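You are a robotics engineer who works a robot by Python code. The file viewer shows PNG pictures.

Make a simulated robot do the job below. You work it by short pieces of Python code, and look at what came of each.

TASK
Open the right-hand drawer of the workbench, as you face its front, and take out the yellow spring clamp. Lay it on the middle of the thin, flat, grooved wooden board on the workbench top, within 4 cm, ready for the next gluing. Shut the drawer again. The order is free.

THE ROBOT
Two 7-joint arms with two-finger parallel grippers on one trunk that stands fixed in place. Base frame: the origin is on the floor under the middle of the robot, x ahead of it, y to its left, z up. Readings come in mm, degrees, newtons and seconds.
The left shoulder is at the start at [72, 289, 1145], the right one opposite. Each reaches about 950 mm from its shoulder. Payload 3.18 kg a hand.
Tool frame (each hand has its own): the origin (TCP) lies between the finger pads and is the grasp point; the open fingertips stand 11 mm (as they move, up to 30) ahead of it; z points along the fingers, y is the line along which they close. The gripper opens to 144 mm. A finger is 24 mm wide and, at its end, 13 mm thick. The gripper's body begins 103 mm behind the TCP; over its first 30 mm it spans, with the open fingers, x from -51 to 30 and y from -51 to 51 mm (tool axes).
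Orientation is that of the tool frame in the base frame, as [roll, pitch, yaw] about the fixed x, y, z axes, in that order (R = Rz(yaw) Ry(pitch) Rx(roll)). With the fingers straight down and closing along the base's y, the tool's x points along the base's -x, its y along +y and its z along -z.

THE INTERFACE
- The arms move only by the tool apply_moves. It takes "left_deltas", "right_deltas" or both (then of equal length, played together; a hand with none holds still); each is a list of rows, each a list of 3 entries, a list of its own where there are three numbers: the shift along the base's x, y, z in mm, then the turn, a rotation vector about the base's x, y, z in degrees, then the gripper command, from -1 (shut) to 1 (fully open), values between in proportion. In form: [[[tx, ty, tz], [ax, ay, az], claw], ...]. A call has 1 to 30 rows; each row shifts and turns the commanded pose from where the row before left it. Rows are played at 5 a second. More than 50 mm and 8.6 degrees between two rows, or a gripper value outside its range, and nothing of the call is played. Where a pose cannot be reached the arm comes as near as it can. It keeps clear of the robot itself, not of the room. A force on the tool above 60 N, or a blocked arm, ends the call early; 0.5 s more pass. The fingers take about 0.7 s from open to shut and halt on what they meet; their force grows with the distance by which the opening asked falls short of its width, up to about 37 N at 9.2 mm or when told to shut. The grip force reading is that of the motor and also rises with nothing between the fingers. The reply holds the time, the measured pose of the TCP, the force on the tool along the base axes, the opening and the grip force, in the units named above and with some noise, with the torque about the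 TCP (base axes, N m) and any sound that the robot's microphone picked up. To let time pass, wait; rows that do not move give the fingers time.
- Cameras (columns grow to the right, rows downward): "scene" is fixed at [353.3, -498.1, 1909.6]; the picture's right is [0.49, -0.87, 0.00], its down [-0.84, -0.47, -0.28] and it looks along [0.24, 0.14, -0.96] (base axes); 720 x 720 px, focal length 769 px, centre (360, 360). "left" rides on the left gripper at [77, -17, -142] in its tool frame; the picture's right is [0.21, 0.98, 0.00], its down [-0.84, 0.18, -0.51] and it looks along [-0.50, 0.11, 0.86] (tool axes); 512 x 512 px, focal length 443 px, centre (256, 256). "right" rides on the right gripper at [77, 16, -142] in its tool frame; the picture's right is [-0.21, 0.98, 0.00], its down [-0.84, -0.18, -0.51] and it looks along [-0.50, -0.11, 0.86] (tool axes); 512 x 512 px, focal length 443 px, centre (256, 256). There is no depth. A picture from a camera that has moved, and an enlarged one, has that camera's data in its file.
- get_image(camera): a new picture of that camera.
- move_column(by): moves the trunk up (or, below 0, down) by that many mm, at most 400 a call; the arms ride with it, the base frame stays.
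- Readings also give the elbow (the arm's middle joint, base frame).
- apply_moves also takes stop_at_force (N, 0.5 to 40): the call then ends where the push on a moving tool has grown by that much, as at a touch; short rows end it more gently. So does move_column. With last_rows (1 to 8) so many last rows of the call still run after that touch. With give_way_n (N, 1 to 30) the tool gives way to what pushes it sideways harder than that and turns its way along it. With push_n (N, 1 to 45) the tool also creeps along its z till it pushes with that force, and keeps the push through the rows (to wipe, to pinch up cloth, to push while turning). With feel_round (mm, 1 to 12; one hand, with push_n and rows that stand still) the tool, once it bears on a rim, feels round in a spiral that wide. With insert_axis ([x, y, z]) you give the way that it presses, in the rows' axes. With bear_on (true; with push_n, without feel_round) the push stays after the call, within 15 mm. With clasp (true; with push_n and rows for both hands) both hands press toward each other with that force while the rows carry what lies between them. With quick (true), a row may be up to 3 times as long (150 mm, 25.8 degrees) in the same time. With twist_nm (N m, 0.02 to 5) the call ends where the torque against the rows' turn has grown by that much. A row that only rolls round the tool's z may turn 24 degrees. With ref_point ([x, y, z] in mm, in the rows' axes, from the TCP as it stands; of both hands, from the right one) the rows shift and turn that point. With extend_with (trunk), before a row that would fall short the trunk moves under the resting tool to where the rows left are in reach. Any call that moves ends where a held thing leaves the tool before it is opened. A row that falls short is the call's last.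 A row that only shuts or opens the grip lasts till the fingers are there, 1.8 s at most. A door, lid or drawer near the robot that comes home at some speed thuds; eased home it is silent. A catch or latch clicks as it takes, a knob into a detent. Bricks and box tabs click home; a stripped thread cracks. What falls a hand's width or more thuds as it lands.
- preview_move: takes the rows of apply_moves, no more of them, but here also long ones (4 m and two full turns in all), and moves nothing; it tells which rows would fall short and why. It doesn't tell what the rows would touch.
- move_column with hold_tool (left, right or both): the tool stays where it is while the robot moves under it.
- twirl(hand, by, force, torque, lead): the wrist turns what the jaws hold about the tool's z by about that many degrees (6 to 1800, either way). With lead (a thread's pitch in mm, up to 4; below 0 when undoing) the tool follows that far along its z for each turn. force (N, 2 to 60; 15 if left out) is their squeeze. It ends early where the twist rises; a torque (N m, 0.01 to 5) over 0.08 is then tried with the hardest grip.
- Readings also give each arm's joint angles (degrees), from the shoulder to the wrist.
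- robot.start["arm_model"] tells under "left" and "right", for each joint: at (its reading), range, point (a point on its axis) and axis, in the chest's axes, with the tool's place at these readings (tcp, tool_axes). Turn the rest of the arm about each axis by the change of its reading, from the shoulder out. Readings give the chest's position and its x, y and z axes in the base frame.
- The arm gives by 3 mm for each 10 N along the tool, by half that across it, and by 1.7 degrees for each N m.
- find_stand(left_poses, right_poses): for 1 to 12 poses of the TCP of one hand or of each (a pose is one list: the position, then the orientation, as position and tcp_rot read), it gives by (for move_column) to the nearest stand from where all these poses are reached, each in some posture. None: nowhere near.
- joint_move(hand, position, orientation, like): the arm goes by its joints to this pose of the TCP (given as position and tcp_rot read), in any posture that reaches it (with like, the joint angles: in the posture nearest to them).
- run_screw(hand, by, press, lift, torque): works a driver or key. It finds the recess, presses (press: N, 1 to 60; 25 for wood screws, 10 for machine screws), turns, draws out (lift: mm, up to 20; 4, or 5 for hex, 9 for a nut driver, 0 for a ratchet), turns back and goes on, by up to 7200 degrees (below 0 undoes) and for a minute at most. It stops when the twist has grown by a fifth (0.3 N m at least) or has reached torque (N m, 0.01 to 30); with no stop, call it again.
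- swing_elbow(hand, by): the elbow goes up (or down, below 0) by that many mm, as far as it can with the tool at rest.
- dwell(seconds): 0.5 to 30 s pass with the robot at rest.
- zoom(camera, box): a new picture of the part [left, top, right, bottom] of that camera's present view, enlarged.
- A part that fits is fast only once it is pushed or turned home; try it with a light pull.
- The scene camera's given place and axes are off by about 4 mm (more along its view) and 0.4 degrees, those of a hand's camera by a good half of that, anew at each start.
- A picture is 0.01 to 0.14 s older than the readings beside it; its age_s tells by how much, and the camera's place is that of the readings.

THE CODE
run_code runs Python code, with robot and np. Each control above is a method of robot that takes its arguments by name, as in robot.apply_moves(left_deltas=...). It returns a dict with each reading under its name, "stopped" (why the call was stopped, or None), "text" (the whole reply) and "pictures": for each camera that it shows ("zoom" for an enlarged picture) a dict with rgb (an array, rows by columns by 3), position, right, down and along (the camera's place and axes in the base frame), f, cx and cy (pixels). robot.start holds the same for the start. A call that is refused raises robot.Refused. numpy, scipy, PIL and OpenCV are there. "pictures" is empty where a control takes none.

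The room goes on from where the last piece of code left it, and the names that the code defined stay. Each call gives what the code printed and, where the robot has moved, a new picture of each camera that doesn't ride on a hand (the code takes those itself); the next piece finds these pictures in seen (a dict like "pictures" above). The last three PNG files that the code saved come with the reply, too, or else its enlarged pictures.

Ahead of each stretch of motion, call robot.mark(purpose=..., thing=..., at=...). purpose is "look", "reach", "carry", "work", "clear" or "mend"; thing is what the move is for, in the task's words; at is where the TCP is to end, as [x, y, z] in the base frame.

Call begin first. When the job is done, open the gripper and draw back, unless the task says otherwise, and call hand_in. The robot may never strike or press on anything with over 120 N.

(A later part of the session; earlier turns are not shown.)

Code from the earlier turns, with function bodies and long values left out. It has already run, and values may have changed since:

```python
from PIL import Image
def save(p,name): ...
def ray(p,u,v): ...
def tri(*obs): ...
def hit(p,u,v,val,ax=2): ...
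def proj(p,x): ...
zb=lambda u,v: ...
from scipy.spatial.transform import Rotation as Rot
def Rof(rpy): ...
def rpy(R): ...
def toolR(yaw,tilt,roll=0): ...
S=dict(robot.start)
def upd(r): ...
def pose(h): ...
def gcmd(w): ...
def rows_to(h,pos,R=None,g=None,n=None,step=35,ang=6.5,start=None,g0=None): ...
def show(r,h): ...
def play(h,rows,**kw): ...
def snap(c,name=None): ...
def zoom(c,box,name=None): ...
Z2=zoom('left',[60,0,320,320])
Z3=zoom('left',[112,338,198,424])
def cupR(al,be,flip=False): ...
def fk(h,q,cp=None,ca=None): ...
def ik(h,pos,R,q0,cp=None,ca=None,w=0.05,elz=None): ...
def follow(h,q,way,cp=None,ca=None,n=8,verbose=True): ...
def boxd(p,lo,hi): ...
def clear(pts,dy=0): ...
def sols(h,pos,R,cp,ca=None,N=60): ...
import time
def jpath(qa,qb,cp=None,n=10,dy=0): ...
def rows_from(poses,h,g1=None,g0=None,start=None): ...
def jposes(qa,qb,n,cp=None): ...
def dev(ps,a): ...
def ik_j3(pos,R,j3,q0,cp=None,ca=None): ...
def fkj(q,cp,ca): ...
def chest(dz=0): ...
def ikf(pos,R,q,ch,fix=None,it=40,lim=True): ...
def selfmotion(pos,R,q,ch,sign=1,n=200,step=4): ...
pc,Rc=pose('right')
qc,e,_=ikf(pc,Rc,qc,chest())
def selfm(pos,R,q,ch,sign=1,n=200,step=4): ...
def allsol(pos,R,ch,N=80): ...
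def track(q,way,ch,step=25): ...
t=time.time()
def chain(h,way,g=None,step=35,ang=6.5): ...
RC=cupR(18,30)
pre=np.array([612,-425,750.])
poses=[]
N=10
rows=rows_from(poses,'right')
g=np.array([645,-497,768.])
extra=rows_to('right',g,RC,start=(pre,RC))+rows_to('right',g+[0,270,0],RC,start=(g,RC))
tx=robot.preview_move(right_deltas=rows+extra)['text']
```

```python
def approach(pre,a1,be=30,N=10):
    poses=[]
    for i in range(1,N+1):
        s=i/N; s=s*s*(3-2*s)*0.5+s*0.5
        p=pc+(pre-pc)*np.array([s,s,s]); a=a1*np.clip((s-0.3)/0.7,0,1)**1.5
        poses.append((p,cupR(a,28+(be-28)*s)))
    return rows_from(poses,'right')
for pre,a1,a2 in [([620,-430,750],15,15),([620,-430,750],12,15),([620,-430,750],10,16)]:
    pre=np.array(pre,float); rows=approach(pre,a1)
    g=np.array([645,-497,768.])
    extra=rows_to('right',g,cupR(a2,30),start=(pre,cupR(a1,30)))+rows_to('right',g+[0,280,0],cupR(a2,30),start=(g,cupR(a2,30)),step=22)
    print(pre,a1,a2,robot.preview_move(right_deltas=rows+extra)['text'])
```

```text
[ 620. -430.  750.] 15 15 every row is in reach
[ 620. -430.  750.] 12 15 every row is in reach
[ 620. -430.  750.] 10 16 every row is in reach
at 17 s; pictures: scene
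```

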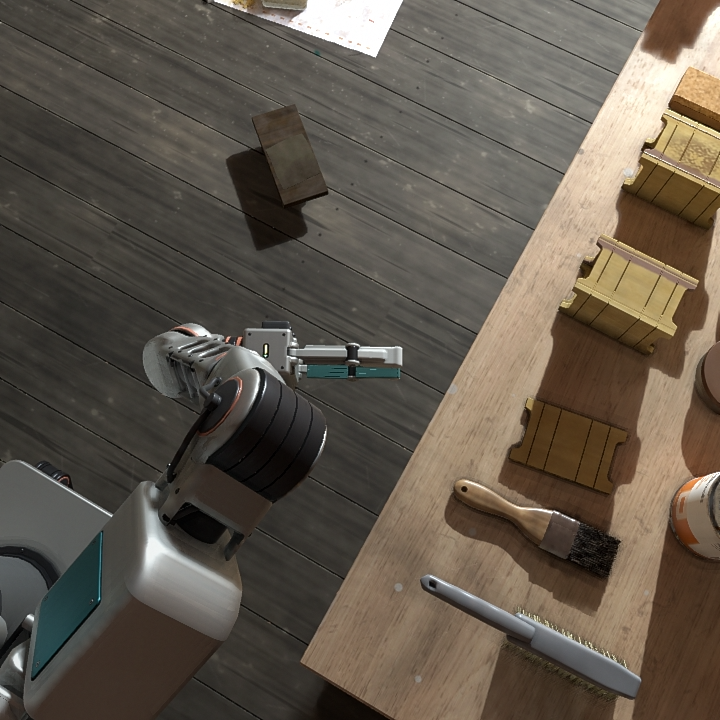

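```python
pre=np.array([615,-427,750.]); rows=approach(pre,13)
tx=robot.preview_move(right_deltas=rows)['text']; print(tx)
if tx.startswith('every row'):
    robot.mark(purpose='reach',thing='pull of the right-hand drawer',at=pre.tolist())
    r=play('right',rows)
    R2=snap('right','right2.png'); L3=snap('left','left3.png')
```

```text
every row is in reach
stopped: None
  position [614.9, -427.0, 750.9]
  tcp_rot [-78.5, -6.2, -151.0]
  contact_force [-0.6, -0.4, 0.1]
  torque [-0.02, -0.03, 0.02]
  grip_width 46.0
  finger_force 0.0
  joint angles [75.2, 13.2, -143.3, 68.2, 97.9, -162.4, 130.0]
  elbow [397.6, -352.0, 990.8]
  time 19.5
  right joints allow a turn about the tool's z of [40.0, -300.0]
  trunk travel left (down, up) [-227.0, 142.0]
  chest position [51.3, -0.3, 1147.7]
at 19 s; pictures: scene, right2.png, left3.png
```

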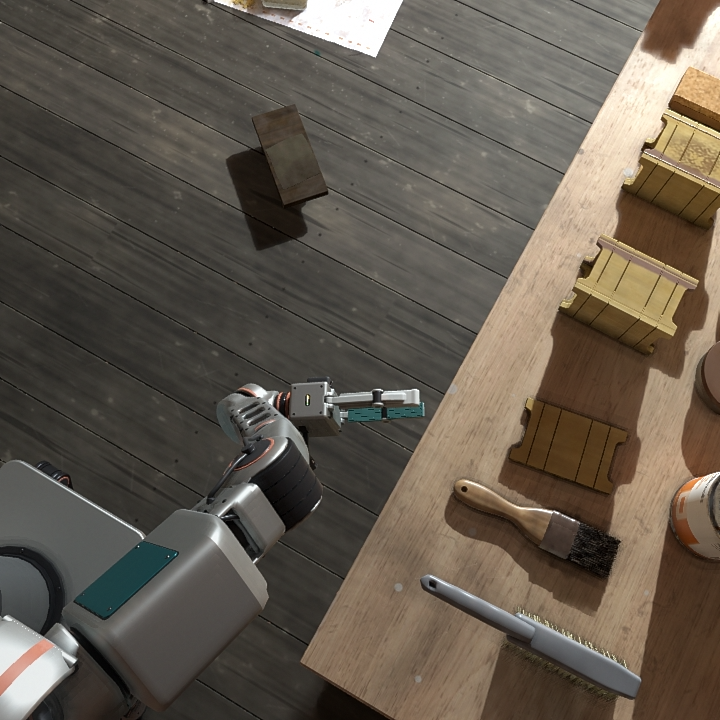

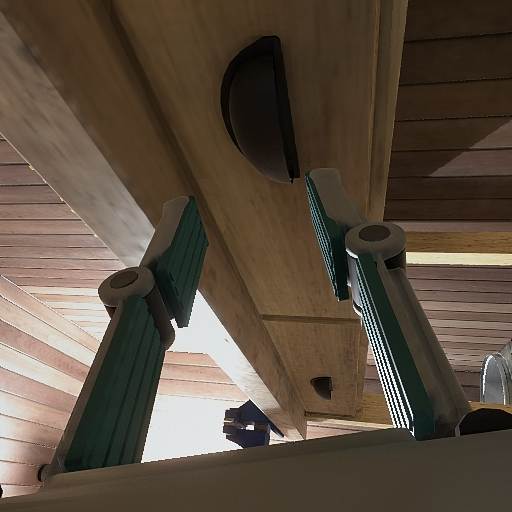

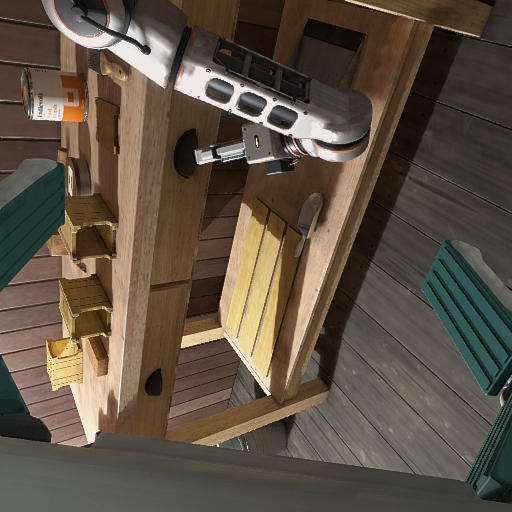

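```python
def bright(p,name,gam=0.5):
    a=np.asarray(p['rgb']).astype(float); Image.fromarray((255*(a/255)**gam).astype(np.uint8)).save(name)
Z4=zoom('right',[175,25,345,195]); bright(Z4,'z1.png',0.45)
Z5=zoom('right',[150,140,370,360]); bright(Z5,'z2.png',0.6)
Z6=zoom('left',[160,110,246,196]); bright(Z6,'z3.png',0.6)
for z in (Z4,Z5,Z6): print({k:v for k,v in z.items() if k!='rgb'})
```

```text
{'position': array([ 478.2, -345.7,  714.7]), 'right': array([ 0.1839, -0.1216, -0.9754]), 'down': array([ 0.4824,  0.8758, -0.0183]), 'along': array([ 0.8564, -0.4671,  0.2198]), 'f': 1333.0, 'cx': 244.0, 'cy': 695.7, 'age_s': 0.098}
{'position': array([ 478.2, -345.7,  714.7]), 'right': array([ 0.1839, -0.1216, -0.9754]), 'down': array([ 0.4824,  0.8758, -0.0183]), 'along': array([ 0.8564, -0.4671,  0.2198]), 'f': 1030.1, 'cx': 246.7, 'cy': 270.0, 'age_s': 0.098}
{'position': array([ 363.6,  233. , 1149.9]), 'right': array([-0.2099,  0.5178, -0.8293]), 'down': array([0.843 , 0.5256, 0.1148]), 'along': array([ 0.4953, -0.675 , -0.5469]), 'f': 2635.0, 'cx': 571.5, 'cy': 869.2, 'age_s': 0.109}
at 19 s; pictures: z1.png, z2.png, z3.png
```

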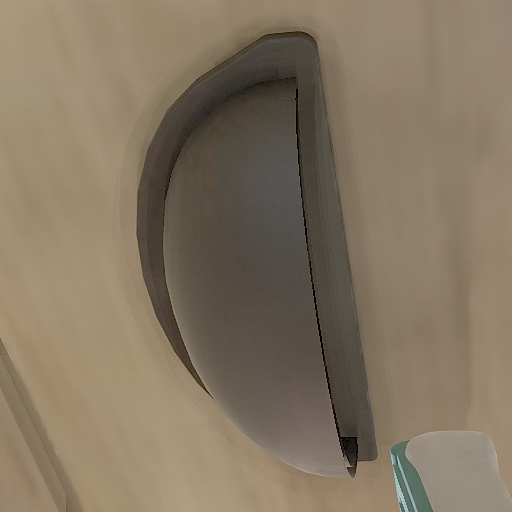

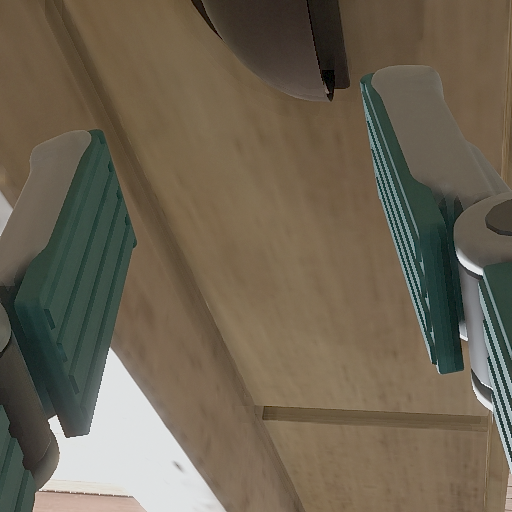

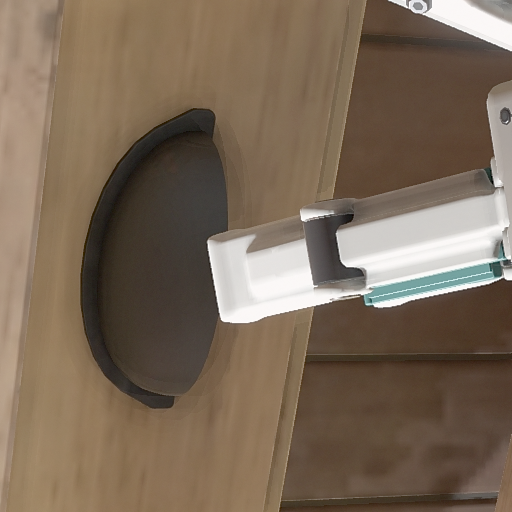

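```python
A=tri((Z4,317,38),(Z6,214,111)); B=tri((Z4,377,460),(Z6,173,407)); print('plate corners',A,B)
print('gap',tri((R2,360,318),(Z2,262,448)), tri((R2,331,377),(Z3,293,180)))
yf=(A[0][1]+B[0][1])/2; zr=(A[0][2]+B[0][2])/2
print('plate top',hit(Z4,137,225,yf,1),hit(Z6,81,270,yf,1))
print('rim from left',[hit(Z6,u,v,zr+1).tolist() for u,v in [(212,137),(224,170),(228,210),(213,340),(196,385),(182,395)]])
print('rim from right',[hit(Z4,u,v,zr+1).tolist() for u,v in [(296,78),(299,160),(310,280),(330,410),(350,475)]])
print('drawer bottom',hit(R2,378,20,yf-2,1),hit(R2,366,200,yf-2,1),'top',hit(R2,100,0,yf-2,1),hit(R2,258,310,yf-2,1))
pr,Rr=pose('right')
def totool(x): return Rr.inv().apply(np.array(x)-pr).round(1)
# fingertip corners: ray against the tool plane x=+12 / x=-12
def hit_tool(p,u,v,ax,val):
    o,d=ray(p,u,v); o=Rr.inv().apply(o-pr); d=Rr.inv().apply(d); return (o+d*(val-o[ax])/d[ax]).round(1)
print('upper tip',hit_tool(Z5,103,130,0,12),hit_tool(Z5,136,244,0,-12),hit_tool(Z5,33,147,0,12))
print('lower tip',hit_tool(Z5,361,76,0,12),hit_tool(Z5,438,68,0,12))
print('pad rear',hit_tool(Z5,437,372,1,23),hit_tool(Z5,88,436,1,-23))
print('upper tip via left',hit_tool(Z6,208,238,1,-35),hit_tool(Z6,222,321,1,-35))
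```

```text
plate corners (array([ 604.5, -530.2,  750.9]), [1.6, 1.6]) (array([ 705.8, -529.1,  751.3]), [0.6, 0.6])
gap (array([ 966.5, -531.5,  706. ]), [3.6, 3.6]) (array([1248.9, -533.6,  752.4]), [0.3, 0.3])
plate top [ 639.3 -529.7  787.8] [ 656.9 -529.7  791.5]
rim from left [[611.1, -528.8, 752.1], [618.0, -517.3, 752.1], [628.9, -510.7, 752.1], [672.1, -507.6, 752.1], [691.1, -514.6, 752.1], [698.5, -523.4, 752.1]]
rim from right [[604.0, -518.3, 752.1], [612.3, -510.6, 752.1], [629.1, -503.2, 752.1], [656.1, -499.8, 752.1], [681.9, -505.8, 752.1]]
drawer bottom [ 603.1 -531.7  707.1] [ 735.4 -531.7  708.5] top [ 580.6 -531.7  829.4] [ 950.3 -531.7  824.6]
upper tip [ 12. -23.  25.] [-12.  -23.6  26.2] [ 12.  -35.6  23.5]
lower tip [12.  22.9 26.2] [12.  35.6 22.8]
pad rear [  5.   23.  -50.4] [ -7.2 -23.  -35.6]
upper tip via left [ 14.  -35.   24.8] [-10.3 -35.   25.1]
at 19 s; pictures: none, as the robot has not moved
```

```python
for al in [20,18,16]:
    RC=cupR(al,30); g=np.array([651,-493.5,761.])
    zt=RC.as_matrix()[:,2]; g0=g-zt*18
    rowsA=rows_to('right',g0,RC,n=4); rowsB=rows_to('right',g,RC,start=(g0,RC),n=3)
    pull=rows_to('right',g+[0,300,0],RC,start=(g,RC),n=16)
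    print(al,robot.preview_move(right_deltas=rowsA+rowsB+pull)['text'])
```

```text
20 right hand would fall short: row 21, 22, 23 (row 21: the arm would meet the robot's body; short by 9.0 mm and 0.0 degrees; the last pose is in reach with the trunk moved by -100.0 mm; with extend_with the robot looks for a place from which the rows are in reach)
18 right hand would fall short: row 22, 23 (row 22: the arm would meet the robot's body; short by 18.0 mm and 0.0 degrees; the last pose is in reach with the trunk moved by -100.0 mm; with extend_with the robot looks for a place from which the rows are in reach)
16 right hand would fall short: row 22, 23 (row 22: the arm would meet the robot's body; short by 8.0 mm and 0.0 degrees; the last pose is in reach with the trunk moved by -100.0 mm; with extend_with the robot looks for a place from which the rows are in reach)
at 19 s; pictures: scene
```

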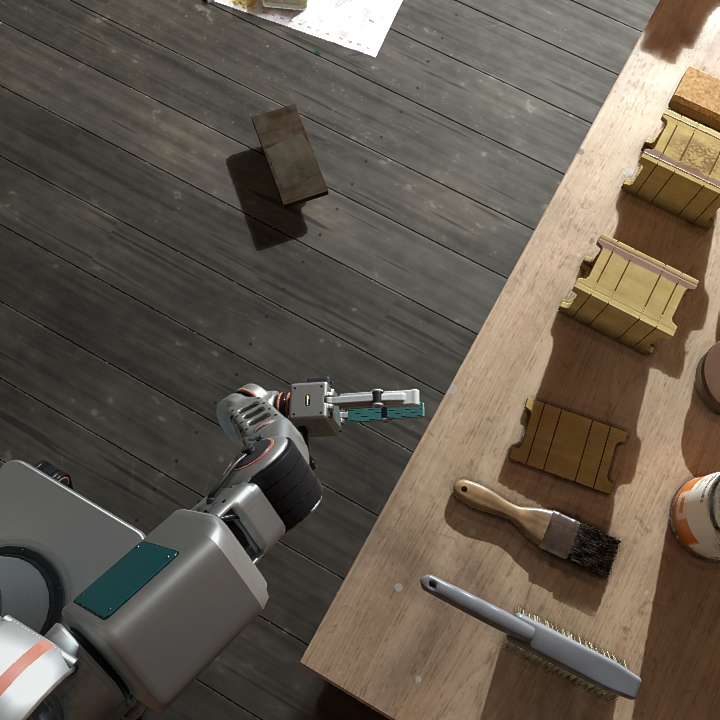

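```python
RC=cupR(16,30); g=np.array([651,-493.5,761.8]); zt=RC.as_matrix()[:,2]; g0=g-zt*14
robot.mark(purpose='reach',thing='pull of the right-hand drawer',at=g.tolist())
r=play('right',rows_to('right',g0,RC,n=4))
r=play('right',rows_to('right',g,RC,n=3),stop_at_force=4)
R3=snap('right'); bright(R3,'right3.png',0.6)
Z7=zoom('right',[160,110,360,310]); bright(Z7,'z1.png',0.5)
Z8=zoom('left',[150,110,236,196]); bright(Z8,'z2.png',0.6)
```

```text
stopped: None
  position [643.5, -481.2, 758.3]
  tcp_rot [-76.2, -8.0, -150.9]
  contact_force [0.5, -0.3, -0.3]
  torque [0.02, -0.03, 0.02]
  grip_width 46.0
  finger_force 0.1
  joint angles [72.1, 20.4, -135.9, 62.7, 71.0, -147.8, 109.0]
  elbow [383.0, -396.0, 983.7]
  time 20.8
  right joints allow a turn about the tool's z of [130.0, -280.0]
  trunk travel left (down, up) [-227.0, 142.0]
  chest position [51.3, -0.5, 1148.0]
stopped: None
  position [650.6, -493.7, 762.1]
  tcp_rot [-76.3, -8.0, -150.8]
  contact_force [0.2, -0.4, 0.5]
  torque [0.01, -0.03, 0.01]
  grip_width 46.0
  finger_force 0.0
  joint angles [70.8, 22.3, -132.0, 61.4, 63.6, -144.0, 103.5]
  elbow [377.1, -403.6, 982.5]
  time 22.0
  right joints allow a turn about the tool's z of [130.0, -280.0]
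  trunk travel left (down, up) [-227.0, 142.0]
  chest position [51.8, -0.3, 1147.8]
at 22 s; pictures: scene, right3.png, z1.png, z2.png
```

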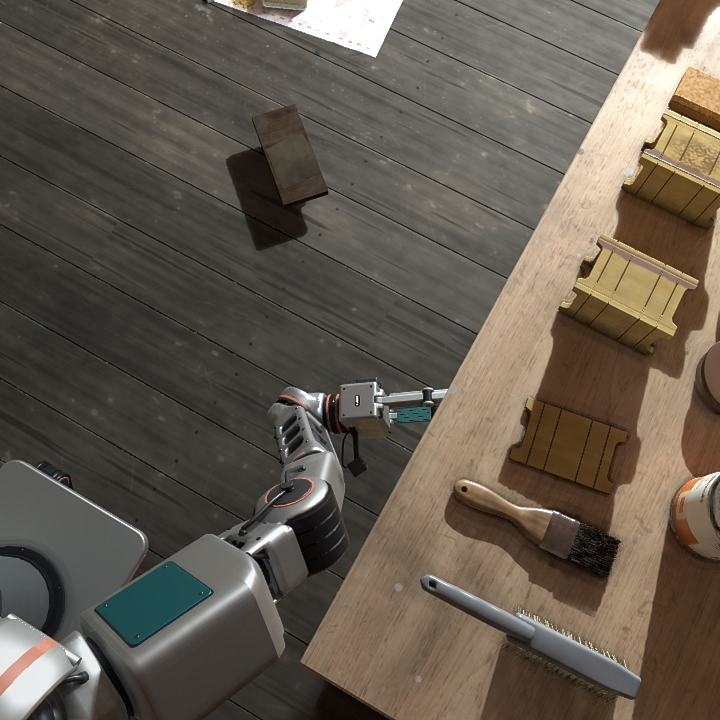

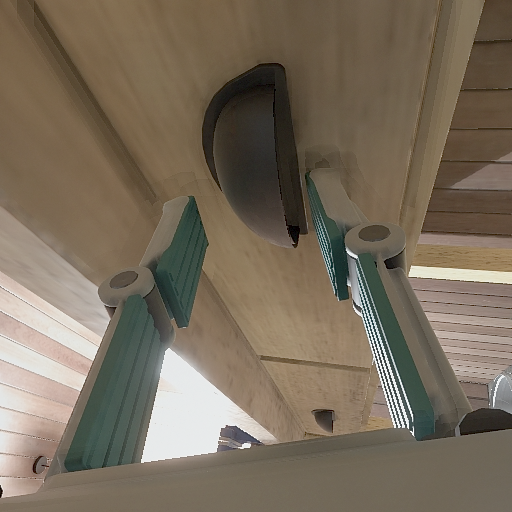

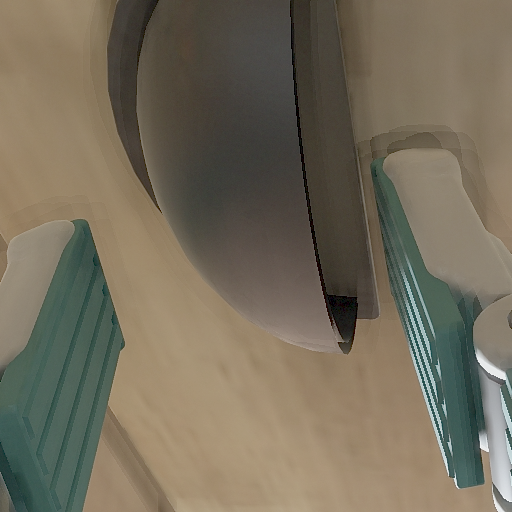

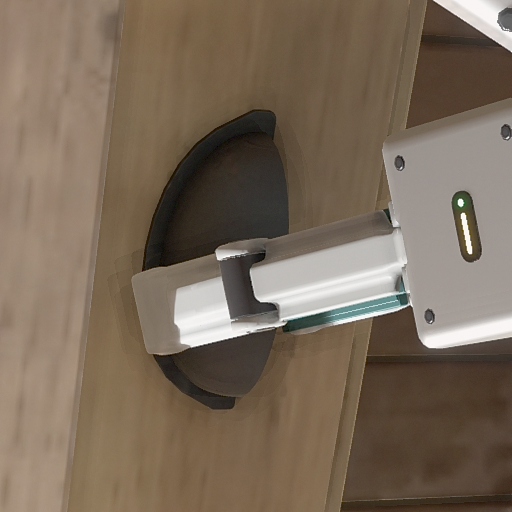

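```python
print(tri((R3,284.5,67),(Z4,317,38),(Z6,214,111)),tri((Z7,378,318),(Z4,377,460),(Z6,173,407)))
robot.mark(purpose='work',thing='right-hand drawer',at=[651,-260,762])
r=play('right',[[[0,0,0],[0,0,0],-1.0]])
Z7=zoom('right',[160,110,360,310]); bright(Z7,'z1.png',0.5)
```

```text
(array([ 604.8, -531. ,  750.5]), [0.5, 1.6, 1.6]) (array([ 706.4, -530.7,  750.9]), [1.0, 1.3, 0.3])
stopped: None
  position [651.4, -492.9, 763.9]
  tcp_rot [-75.8, -7.9, -150.9]
  contact_force [-0.8, 1.0, 5.9]
  torque [-0.1, 0.0, 0.01]
  grip_width 31.9
  finger_force 36.5
  joint angles [70.8, 22.4, -132.0, 61.3, 63.5, -144.3, 103.6]
  elbow [372.8, -406.5, 981.3]
  time 22.8
  right joints allow a turn about the tool's z of [130.0, -280.0]
  trunk travel left (down, up) [-227.0, 142.0]
  chest position [51.1, 0.1, 1148.7]
at 23 s; pictures: scene, z1.png
```

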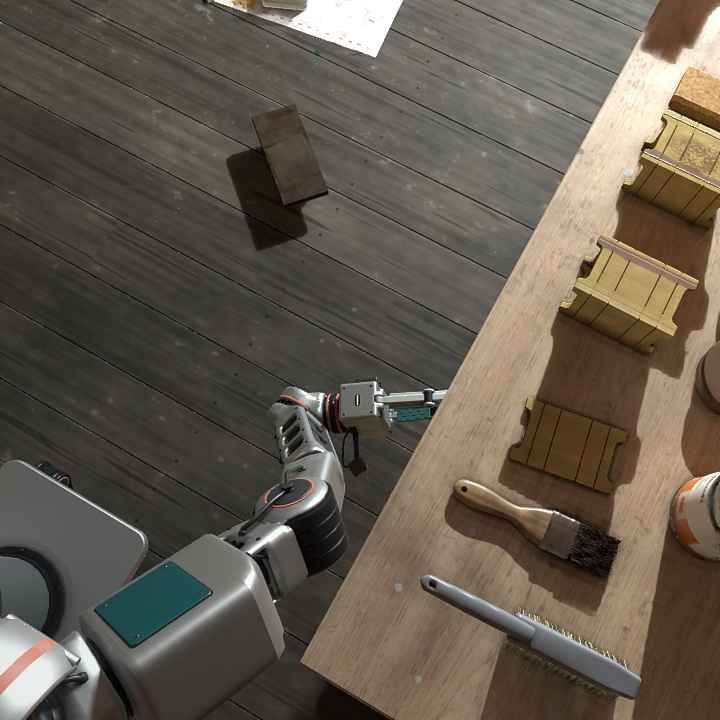

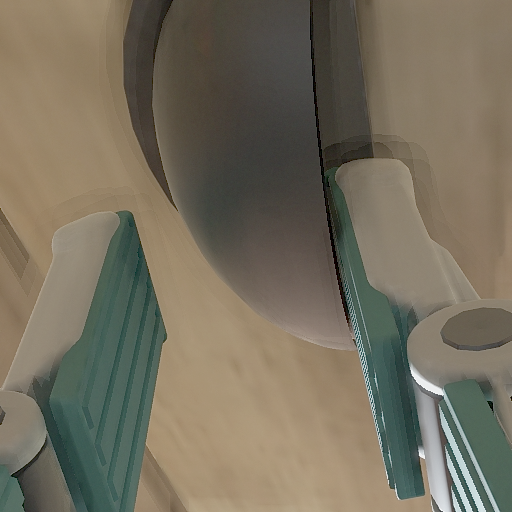

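```python
r=play('right',[[[0,5,1],[0,0,0],-1.0]]+[[[0,7,0],[0,0,0],-1.0]]*3,stop_at_force=28)
f=np.array(r['right_contact_force'])
if not r['stopped'] and r['right_grip_width']>20 and np.linalg.norm(f)<25:
    r=play('right',[[[0,d,0],[0,0,0],-1.0] for d in [10,18,22,22,22,22,20,12,6]])
L4=snap('left','left4.png'); R4=snap('right','right4.png')
```

```text
stopped: None
  position [652.6, -471.4, 763.5]
  tcp_rot [-75.7, -8.4, -151.2]
  contact_force [3.3, -4.9, 3.2]
  torque [-0.27, 0.05, -0.16]
  grip_width 31.5
  finger_force 36.9
  joint angles [67.6, 22.5, -123.7, 61.0, 59.7, -148.9, 101.7]
  elbow [367.9, -404.5, 964.5]
  time 24.4
  right joints allow a turn about the tool's z of [130.0, -280.0]
  trunk travel left (down, up) [-227.0, 142.0]
  chest position [52.8, 0.8, 1147.2]
stopped: None
  position [652.1, -318.1, 764.1]
  tcp_rot [-75.5, -8.3, -151.4]
  contact_force [0.2, -5.5, 3.2]
  torque [-0.56, -0.07, -0.26]
  grip_width 31.5
  finger_force 36.9
  joint angles [59.0, 7.0, -107.2, 49.9, 59.1, -164.5, 102.1]
  elbow [356.7, -303.3, 916.4]
  time 26.6
  right joints allow a turn about the tool's z of [120.0, -270.0]
  trunk travel left (down, up) [-227.0, 142.0]
  chest position [52.4, 0.7, 1147.3]
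at 27 s; pictures: scene, left4.png, right4.png
```

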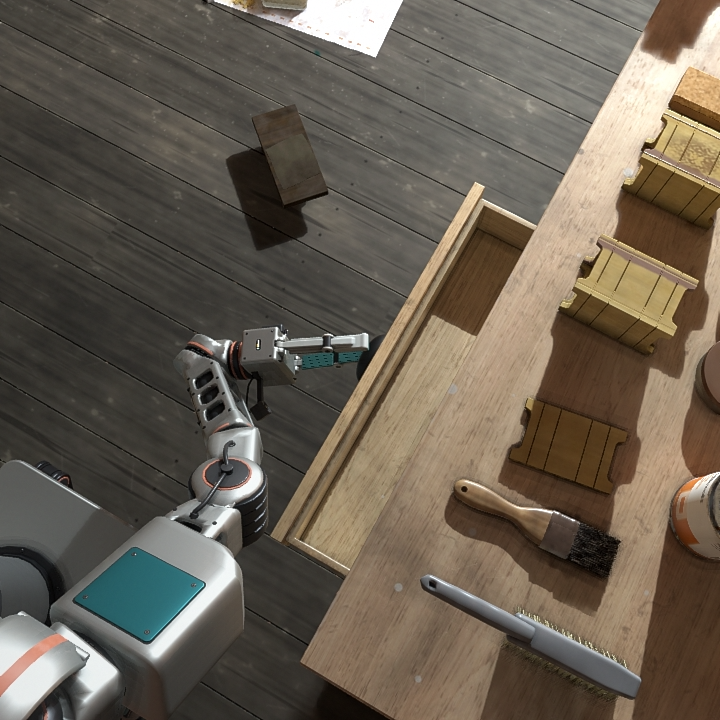

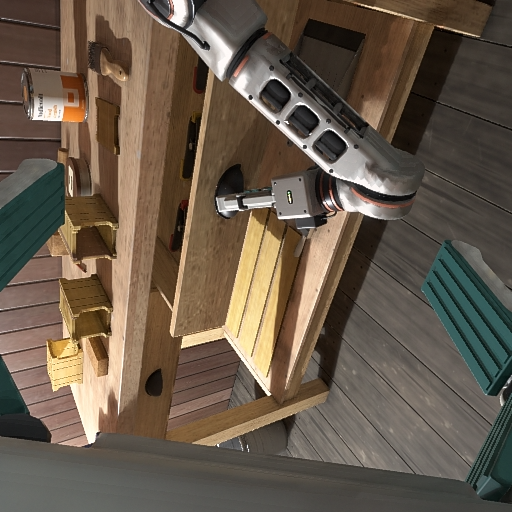

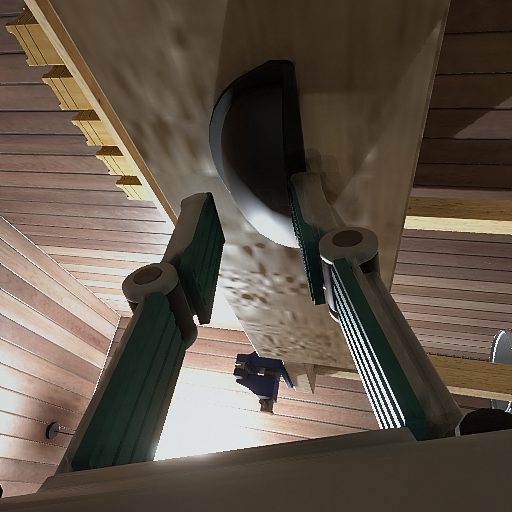

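```python
Z9=zoom('left',[130,50,330,250]); bright(Z9,'z1.png',0.5)
Z10=zoom('left',[147,105,233,191]); bright(Z10,'z2.png',0.45)
sc=snap('scene')
print('front top corners',hit(sc,476,182,828),hit(sc,484,186,828),hit(sc,272,537,828),hit(sc,283,541,828))
print('floor corner',hit(sc,478,228,720),'side top',hit(sc,484,201,818),hit(sc,290,543,818))
pr,Rr=pose('right'); qc=np.array(S['right_joint angles'])
rows=[[[0,10,0],[0,0,0],-1.0]]*16
print(robot.preview_move(right_deltas=rows)['text'])
q,lg=track(qc,[(pr+[0,160,0],Rr)],chest(),step=20)
for p,q,e,pts in lg: print(p.round(0),q.round(0),round(e,1),pts[3].round(0),round(clear(pts,p[1]+493-6)))
```

```text
front top corners [ 967.8 -360.7  828. ] [ 967.7 -374.8  828. ] [ 345.5 -363.8  828. ] [ 348.3 -379.8  828. ]
floor corner [ 953.3 -389.5  720. ] side top [ 949.9 -385.5  818. ] [ 350.7 -388.5  818. ]
right hand would fall short: row 11, 12, 13, 14, 15, 16 (row 11: the arm would meet the robot's body; short by 6.0 mm and 0.0 degrees; the last pose is in reach with the trunk moved by -150.0 mm; with extend_with the robot looks for a place from which the rows are in reach)
[ 652. -297.  764.] [  58.    4. -106.   47.   58. -164.  101.] 0.0 [ 356. -284.  915.] 93
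[ 652. -277.  764.] [  58.    1. -107.   44.   58. -163.  100.] 0.0 [ 354. -264.  914.] 93
[ 652. -257.  764.] [  58.   -3. -109.   40.   58. -161.   99.] 0.1 [ 352. -242.  915.] 96
[ 652. -237.  764.] [  58.   -7. -111.   35.   58. -158.   96.] 0.1 [ 348. -217.  917.] 100
[ 652. -217.  764.] [  58.  -12. -115.   28.   57. -152.   92.] 0.0 [ 340. -187.  918.] 108
[ 652. -198.  764.] [  56.  -19. -121.   14.   54. -139.   82.] 0.2 [ 317. -141.  916.] 127
[ 652. -178.  764.] [  57.  -21. -124.   16.   58. -141.   84.] 28.0 [ 300. -123.  912.] 121
[ 652. -158.  764.] [  60.  -20. -128.   22.   67. -147.   88.] 62.0 [ 300. -126.  910.] 101
at 27 s; pictures: scene, z1.png, z2.png
```

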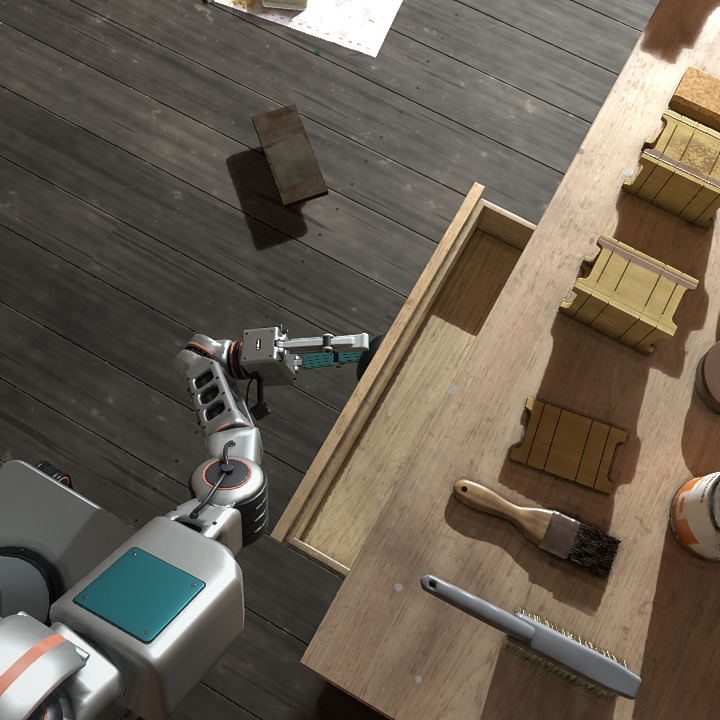

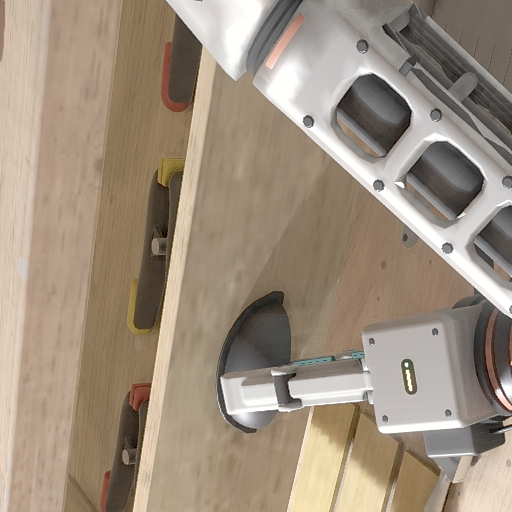

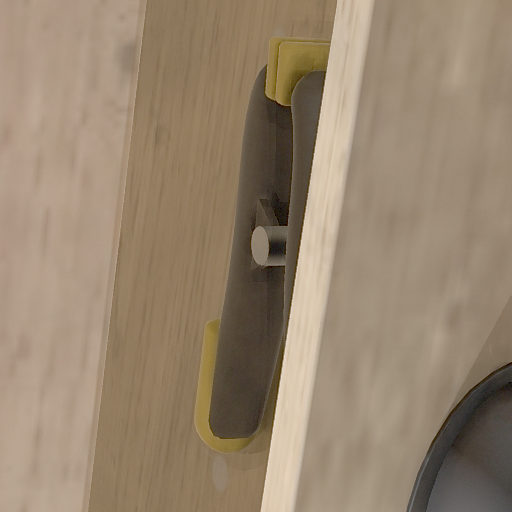

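```python
for z in [735,745]:
    print(z,'jaw',hit(Z10,275,60,z),'pin',hit(Z10,260,245,z),'handle end',hit(Z10,205,440,z),'red1',hit(Z9,168,105,z),'red2 pin',hit(Z9,125,456,z))
```

```text
735 jaw [ 592.1 -582.6  735. ] pin [ 653.8 -574.5  735. ] handle end [ 736.1 -596.   735. ] red1 [ 546.  -586.6  735. ] red2 pin [ 848.3 -575.6  735. ]
745 jaw [ 586.6 -562.9  745. ] pin [ 646.8 -555.   745. ] handle end [ 727.1 -576.   745. ] red1 [ 541.6 -566.8  745. ] red2 pin [ 836.7 -556.1  745. ]
at 27 s; pictures: none, as the robot has not moved
```

```python
nvec=-Rr.as_matrix()[:,1]
cpt=pr+Rr.apply([6,0,18])   # contact point on the cup
def pullposes(D,db,N,da=0):
    out=[]
    for i in range(1,N+1):
        s=i/N
        dR=Rot.from_rotvec(np.array([1.,0,0])*np.radians(da*s))*Rot.from_rotvec(nvec*np.radians(db*s))
        out.append((cpt+[0,D*s,0]+dR.apply(pr-cpt),dR*Rr))
    return out
for D,db,da in [(150,0,8),(150,10,0),(150,15,0),(150,20,0),(150,12,6),(170,20,0),(170,15,6)]:
    ps=pullposes(D,db,10,da); rows=rows_from(ps,'right')
    q,lg=track(qc,ps,chest())
    print(D,db,da,robot.preview_move(right_deltas=rows)['text'][:130])
    print('    clear',[round(clear(l[3],l[0][1]+493-6)) for l in lg],'q',q.round(0),'elbow',lg[-1][3][3].round(0),'e',round(lg[-1][2],1))
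```

```text
150 0 8 right hand would fall short: row 9, 10 (row 9: the arm would meet the robot's body; short by 4.0 mm and 0.0 degrees; the last pose
    clear [91, 89, 88, 88, 90, 92, 95, 100, 106, 116] q [  58.  -19. -113.   21.   55. -144.   87.] elbow [ 330. -141.  932.] e 0.1
150 10 0 every row is in reach
    clear [88, 82, 78, 74, 72, 69, 68, 67, 65, 63] q [  59.   -8. -113.   43.   54. -157.   92.] elbow [ 347. -208.  919.] e 0.0
150 15 0 every row is in reach
    clear [86, 78, 72, 68, 64, 59, 55, 51, 49, 47] q [  60.   -3. -113.   53.   53. -159.   93.] elbow [ 356. -240.  920.] e 0.0
150 20 0 every row is in reach
    clear [84, 75, 69, 63, 57, 51, 48, 46, 42, 38] q [  61.    1. -116.   61.   53. -159.   92.] elbow [ 365. -264.  927.] e 0.0
150 12 6 every row is in reach
    clear [86, 79, 73, 69, 66, 63, 60, 57, 55, 54] q [  59.   -4. -108.   52.   54. -160.   95.] elbow [ 355. -234.  921.] e 0.0
170 20 0 every row is in reach
    clear [84, 75, 68, 63, 56, 51, 48, 46, 42, 38] q [  61.   -3. -116.   58.   53. -158.   91.] elbow [ 362. -243.  927.] e 0.0
170 15 6 every row is in reach
    clear [85, 77, 71, 67, 63, 58, 55, 53, 52, 52] q [  60.   -5. -110.   53.   54. -158.   94.] elbow [ 357. -228.  924.] e 0.0
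at 27 s; pictures: scene
```

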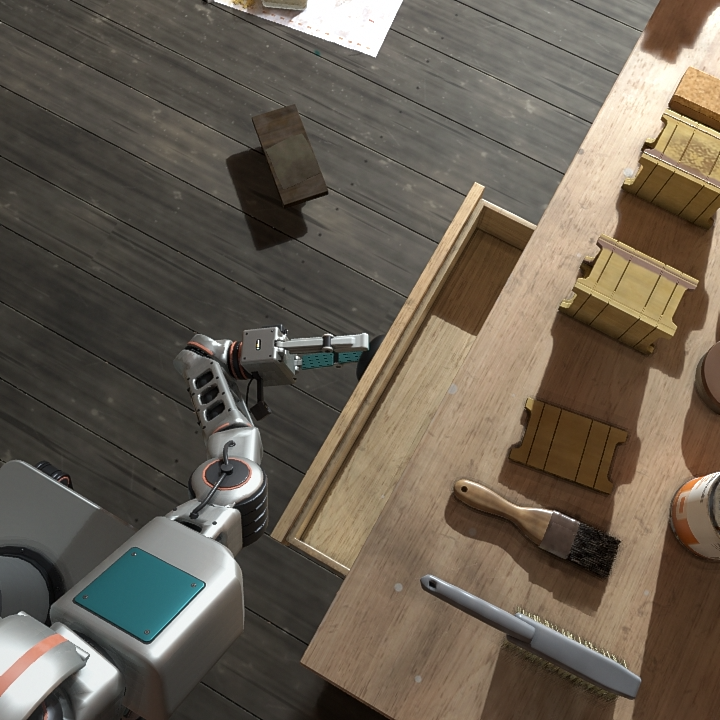

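```python
def pullposes2(D,db,da,N):
    out=[]
    for i in range(1,N+1):
        s=i/N; s2=np.clip((s-0.4)/0.6,0,1)
        dR=Rot.from_rotvec(np.array([1.,0,0])*np.radians(da*s))*Rot.from_rotvec(nvec*np.radians(db*s2))
        out.append((cpt+[0,D*s,0]+dR.apply(pr-cpt),dR*Rr))
    return out
for D,db,da in [(130,0,8),(140,0,12),(140,3,8),(150,4,10),(150,5,6),(160,6,10)]:
    ps=pullposes2(D,db,da,10); rows=rows_from(ps,'right')
    q,lg=track(qc,ps,chest())
    print(D,db,da,robot.preview_move(right_deltas=rows)['text'][:130])
    print('    clear',[round(clear(l[3],l[0][1]+493-6)) for l in lg],'q',q.round(0),'elbow',lg[-1][3][3].round(0),'e',round(lg[-1][2],1))
```

```text
130 0 8 every row is in reach
    clear [92, 89, 88, 87, 88, 89, 91, 93, 97, 102] q [  59.  -13. -107.   32.   57. -153.   94.] elbow [ 345. -179.  928.] e 0.1
140 0 12 every row is in reach
    clear [91, 87, 85, 85, 85, 86, 88, 90, 94, 98] q [  59.  -12. -103.   35.   57. -155.   96.] elbow [ 349. -182.  931.] e 0.0
140 3 8 every row is in reach
    clear [92, 89, 88, 88, 86, 85, 85, 85, 86, 88] q [  59.  -11. -107.   38.   57. -156.   95.] elbow [ 348. -191.  926.] e 0.0
150 4 10 every row is in reach
    clear [91, 88, 87, 87, 84, 83, 82, 82, 83, 85] q [  59.  -10. -105.   40.   57. -156.   96.] elbow [ 350. -192.  928.] e 0.0
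150 5 6 every row is in reach
    clear [92, 90, 89, 90, 87, 85, 84, 83, 83, 84] q [  59.  -12. -110.   37.   57. -155.   94.] elbow [ 346. -186.  925.] e 0.0
160 6 10 every row is in reach
    clear [91, 88, 87, 88, 84, 81, 80, 79, 79, 78] q [  59.  -10. -106.   42.   57. -156.   96.] elbow [ 350. -193.  928.] e 0.0
at 27 s; pictures: scene
```

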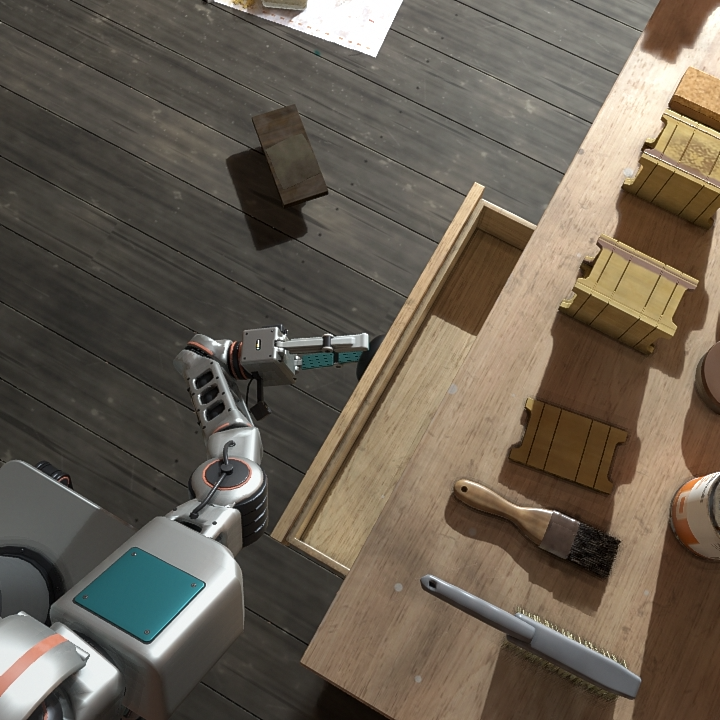

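```python
ps=pullposes2(140,3,7,10); rows=rows_from(ps,'right')
print(robot.preview_move(right_deltas=rows)['text'])
robot.mark(purpose='work',thing='right-hand drawer',at=ps[-1][0].round().tolist())
r=play('right',rows,stop_at_force=14)
L5=snap('left','left5.png'); R5=snap('right','right5.png')
```

```text
every row is in reach
stopped: None
  position [651.4, -178.4, 765.7]
  tcp_rot [-81.2, -6.2, -148.0]
  contact_force [1.5, -5.0, 2.4]
  torque [-0.79, 0.25, -0.31]
  grip_width 32.8
  finger_force 36.7
  joint angles [55.8, -11.6, -98.9, 34.1, 42.7, -151.9, 87.7]
  elbow [336.0, -183.7, 913.6]
  time 32.9
  right joints allow a turn about the tool's z of [70.0, -80.0]
  trunk travel left (down, up) [-227.0, 142.0]
  chest position [52.6, -1.2, 1147.7]
at 33 s; pictures: scene, left5.png, right5.png
```

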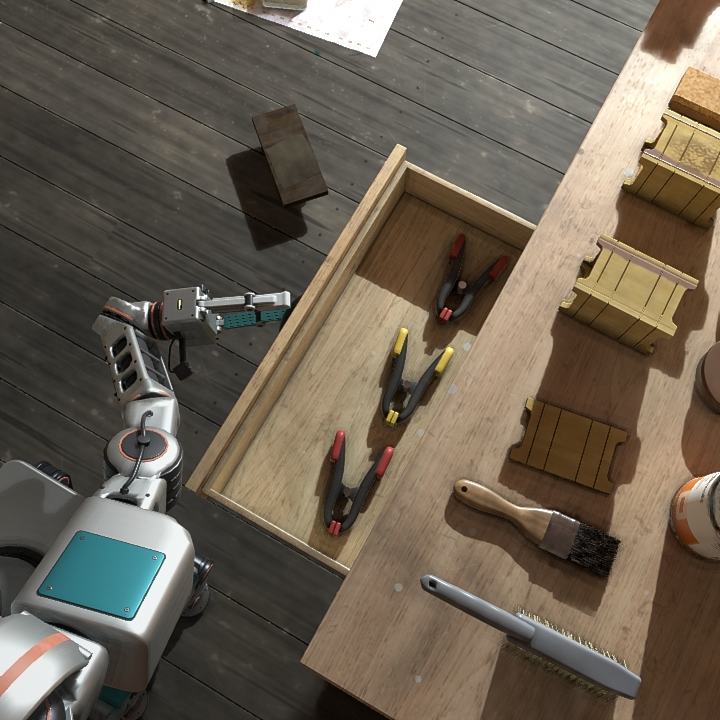

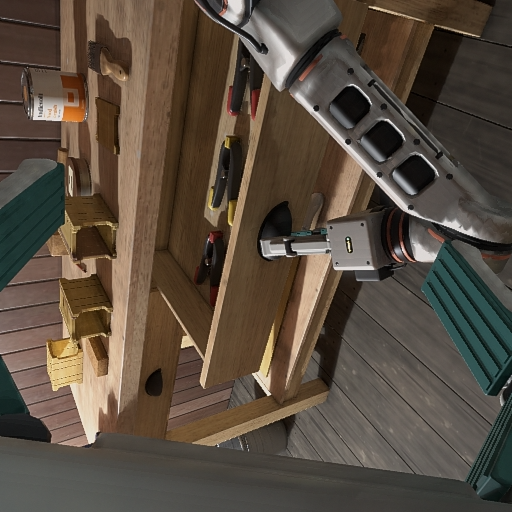

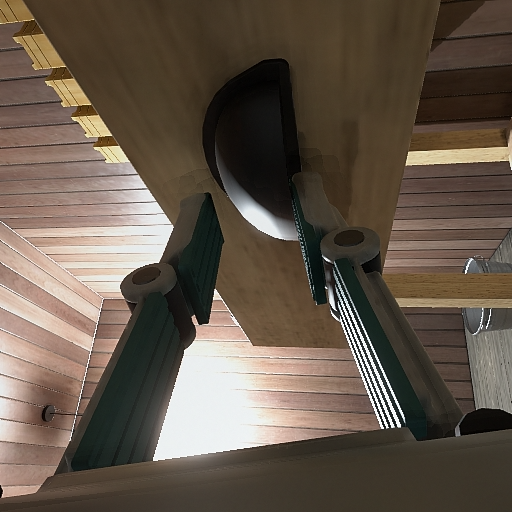

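```python
ZS=zoom('scene',[355,315,475,435]); bright(ZS,'z1.png',0.7)
ZL=zoom('left',[175,128,279,232]); bright(ZL,'z2.png',0.55)
for z in (ZS,ZL): print({k:v for k,v in z.items() if k!='rgb'})
```

```text
{'position': array([ 353.3, -498.1, 1909.6]), 'right': array([ 0.4911, -0.8711,  0.    ]), 'down': array([-0.837 , -0.4718, -0.2772]), 'along': array([ 0.2415,  0.1361, -0.9608]), 'f': 4612.6, 'cx': 30.0, 'cy': 270.0, 'age_s': 0.085}
{'position': array([ 363.7,  232.6, 1149.9]), 'right': array([-0.2101,  0.5181, -0.8291]), 'down': array([0.8429, 0.5257, 0.1148]), 'along': array([ 0.4952, -0.6747, -0.5472]), 'f': 2179.0, 'cx': 398.8, 'cy': 630.2, 'age_s': 0.106}
at 33 s; pictures: z1.png, z2.png
```

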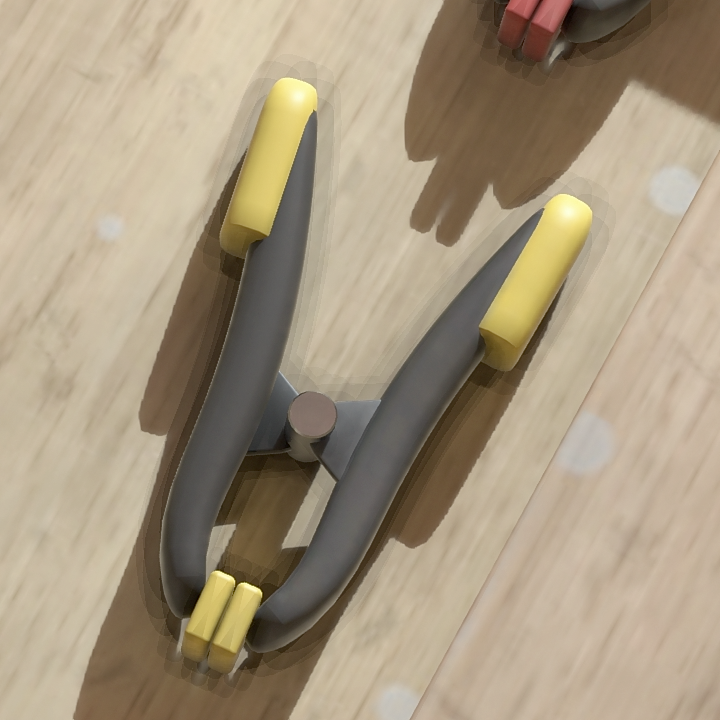

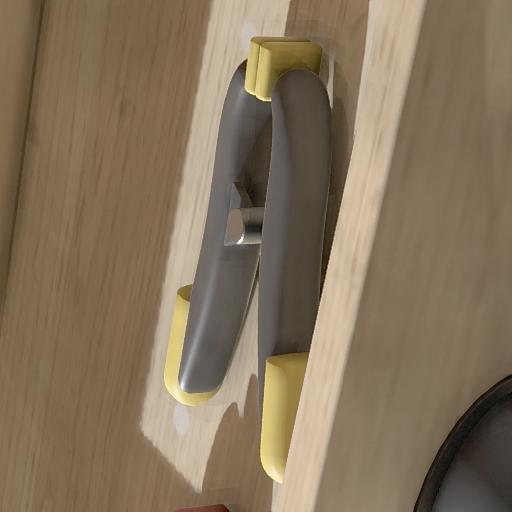

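```python
pin=tri((ZS,312,415),(ZL,235,226)); print('pin top',pin)
print('floor spot',tri((ZS,674,190),(ZL,181,419)),tri((ZS,397,703),(ZL,248,32)))
zc=733
for n,uv in dict(jaw=(212,660),hL=(296,80),hR=(574,196),oL1=(162,520),oL2=(196,420),oL3=(236,295),oR1=(340,595),oR2=(402,480),oR3=(480,360),hLo=(270,90),hRo=(592,215)).items(): print(n,hit(ZS,*uv,zc))
sc=snap('scene')
print('front',hit(sc,396,144,828),hit(sc,407,148,828),hit(sc,187,488,828),hit(sc,199,493,828))
print('bench edge',hit(ZS,720,150,878),hit(ZS,412,719,878))
print('red near handle',hit(sc,339,432,zc),hit(sc,390,448,zc),'red far jaw',hit(sc,444,319,zc))
```

```text
pin top (array([ 647.7, -416.5,  744.9]), [0.2, 0.2])
floor spot (array([ 756.8, -470. ,  720.2]), [0.4, 0.4]) (array([ 594.8, -471.4,  720.8]), [1.9, 1.9])
jaw [ 580.6 -424.2  733. ]
hL [ 730.4 -367.6  733. ]
hR [ 738.2 -447.7  733. ]
oL1 [ 606.7 -394.9  733. ]
oL2 [ 634.7 -389.6  733. ]
oL3 [ 669.9 -382.4  733. ]
oR1 [ 612.  -444.9  733. ]
oR2 [ 647.  -444.5  733. ]
oR3 [ 685.8 -447.1  733. ]
hLo [ 724.5 -362.9  733. ]
hRo [ 735.9 -454.4  733. ]
front [ 965.4 -219.   828. ] [ 967.7 -237.7  828. ] [ 344.3 -225.7  828. ] [ 346.7 -244.1  828. ]
bench edge [ 717.6 -478.6  878. ] [ 562.9 -479.3  878. ]
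red near handle [ 531.8 -360.1  733. ] [ 548.7 -441.1  733. ] red far jaw [ 775.9 -415.9  733. ]
at 33 s; pictures: none, as the robot has not moved
```

```python
pr2,Rr2=np.array([614.9,-427.0,750.9]),Rof([-78.5,-6.2,-151.0])
def ht(p,u,v,ax,val,pp,RR):
    o,d=ray(p,u,v); o=RR.inv().apply(o-pp); d=RR.inv().apply(d); return (o+d*(val-o[ax])/d[ax]).round(1)
print('knuckle outer @46',ht(R2,406,237,0,14,pr2,Rr2),ht(R2,98,292,0,14,pr2,Rr2),'link',ht(R2,470,405,0,12,pr2,Rr2))
pr,Rr=pose('right'); qc=np.array(S['right_joint angles']); nvec=-Rr.as_matrix()[:,1]; cpt=pr+Rr.apply([6,0,18])
def pullposes(D,db,da,N):
    out=[]
    for i in range(1,N+1):
        s=i/N
        dR=Rot.from_rotvec(np.array([1.,0,0])*np.radians(da*s))*Rot.from_rotvec(nvec*np.radians(db*s))
        out.append((cpt+[0,D*s,0]+dR.apply(pr-cpt),dR*Rr))
    return out
for D,db,da in [(15,0,0),(20,2,2),(25,3,2),(25,4,0),(30,4,3),(35,5,3)]:
    ps=pullposes(D,db,da,4); rows=rows_from(ps,'right')
    q,lg=track(qc,ps,chest())
    print(D,db,da,robot.preview_move(right_deltas=rows)['text'][:130])
    print('    clear',[round(clear(l[3],l[0][1]+493-10)) for l in lg],'q',q.round(0),'elbow',lg[-1][3][3].round(0),'e',round(lg[-1][2],1))
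```

```text
knuckle outer @46 [ 14.   43.7 -40.4] [ 14.  -42.7 -40.2] link [ 12.   38.7 -93.4]
15 0 0 right hand would fall short: row 4 (row 4: the arm would meet the robot's body; short by 4.0 mm and 0.0 degrees; the last pose is 
    clear [88, 90, 93, 96] q [  56.  -16. -102.   27.   42. -146.   85.] elbow [ 329. -159.  920.] e 0.0
20 2 2 every row is in reach
    clear [84, 82, 81, 79] q [  56.  -13.  -99.   35.   43. -151.   87.] elbow [ 336. -180.  917.] e 0.0
25 3 2 every row is in reach
    clear [83, 80, 78, 76] q [  56.  -12. -100.   37.   43. -151.   87.] elbow [ 336. -182.  917.] e 0.0
25 4 0 every row is in reach
    clear [82, 79, 75, 73] q [  56.  -12. -101.   37.   42. -151.   86.] elbow [ 335. -184.  915.] e 0.1
30 4 3 every row is in reach
    clear [81, 78, 75, 72] q [  56.  -12.  -99.   39.   43. -151.   87.] elbow [ 338. -186.  917.] e 0.1
35 5 3 every row is in reach
    clear [80, 76, 72, 69] q [  56.  -12. -100.   40.   43. -151.   87.] elbow [ 338. -187.  917.] e 0.1
at 33 s; pictures: scene
```

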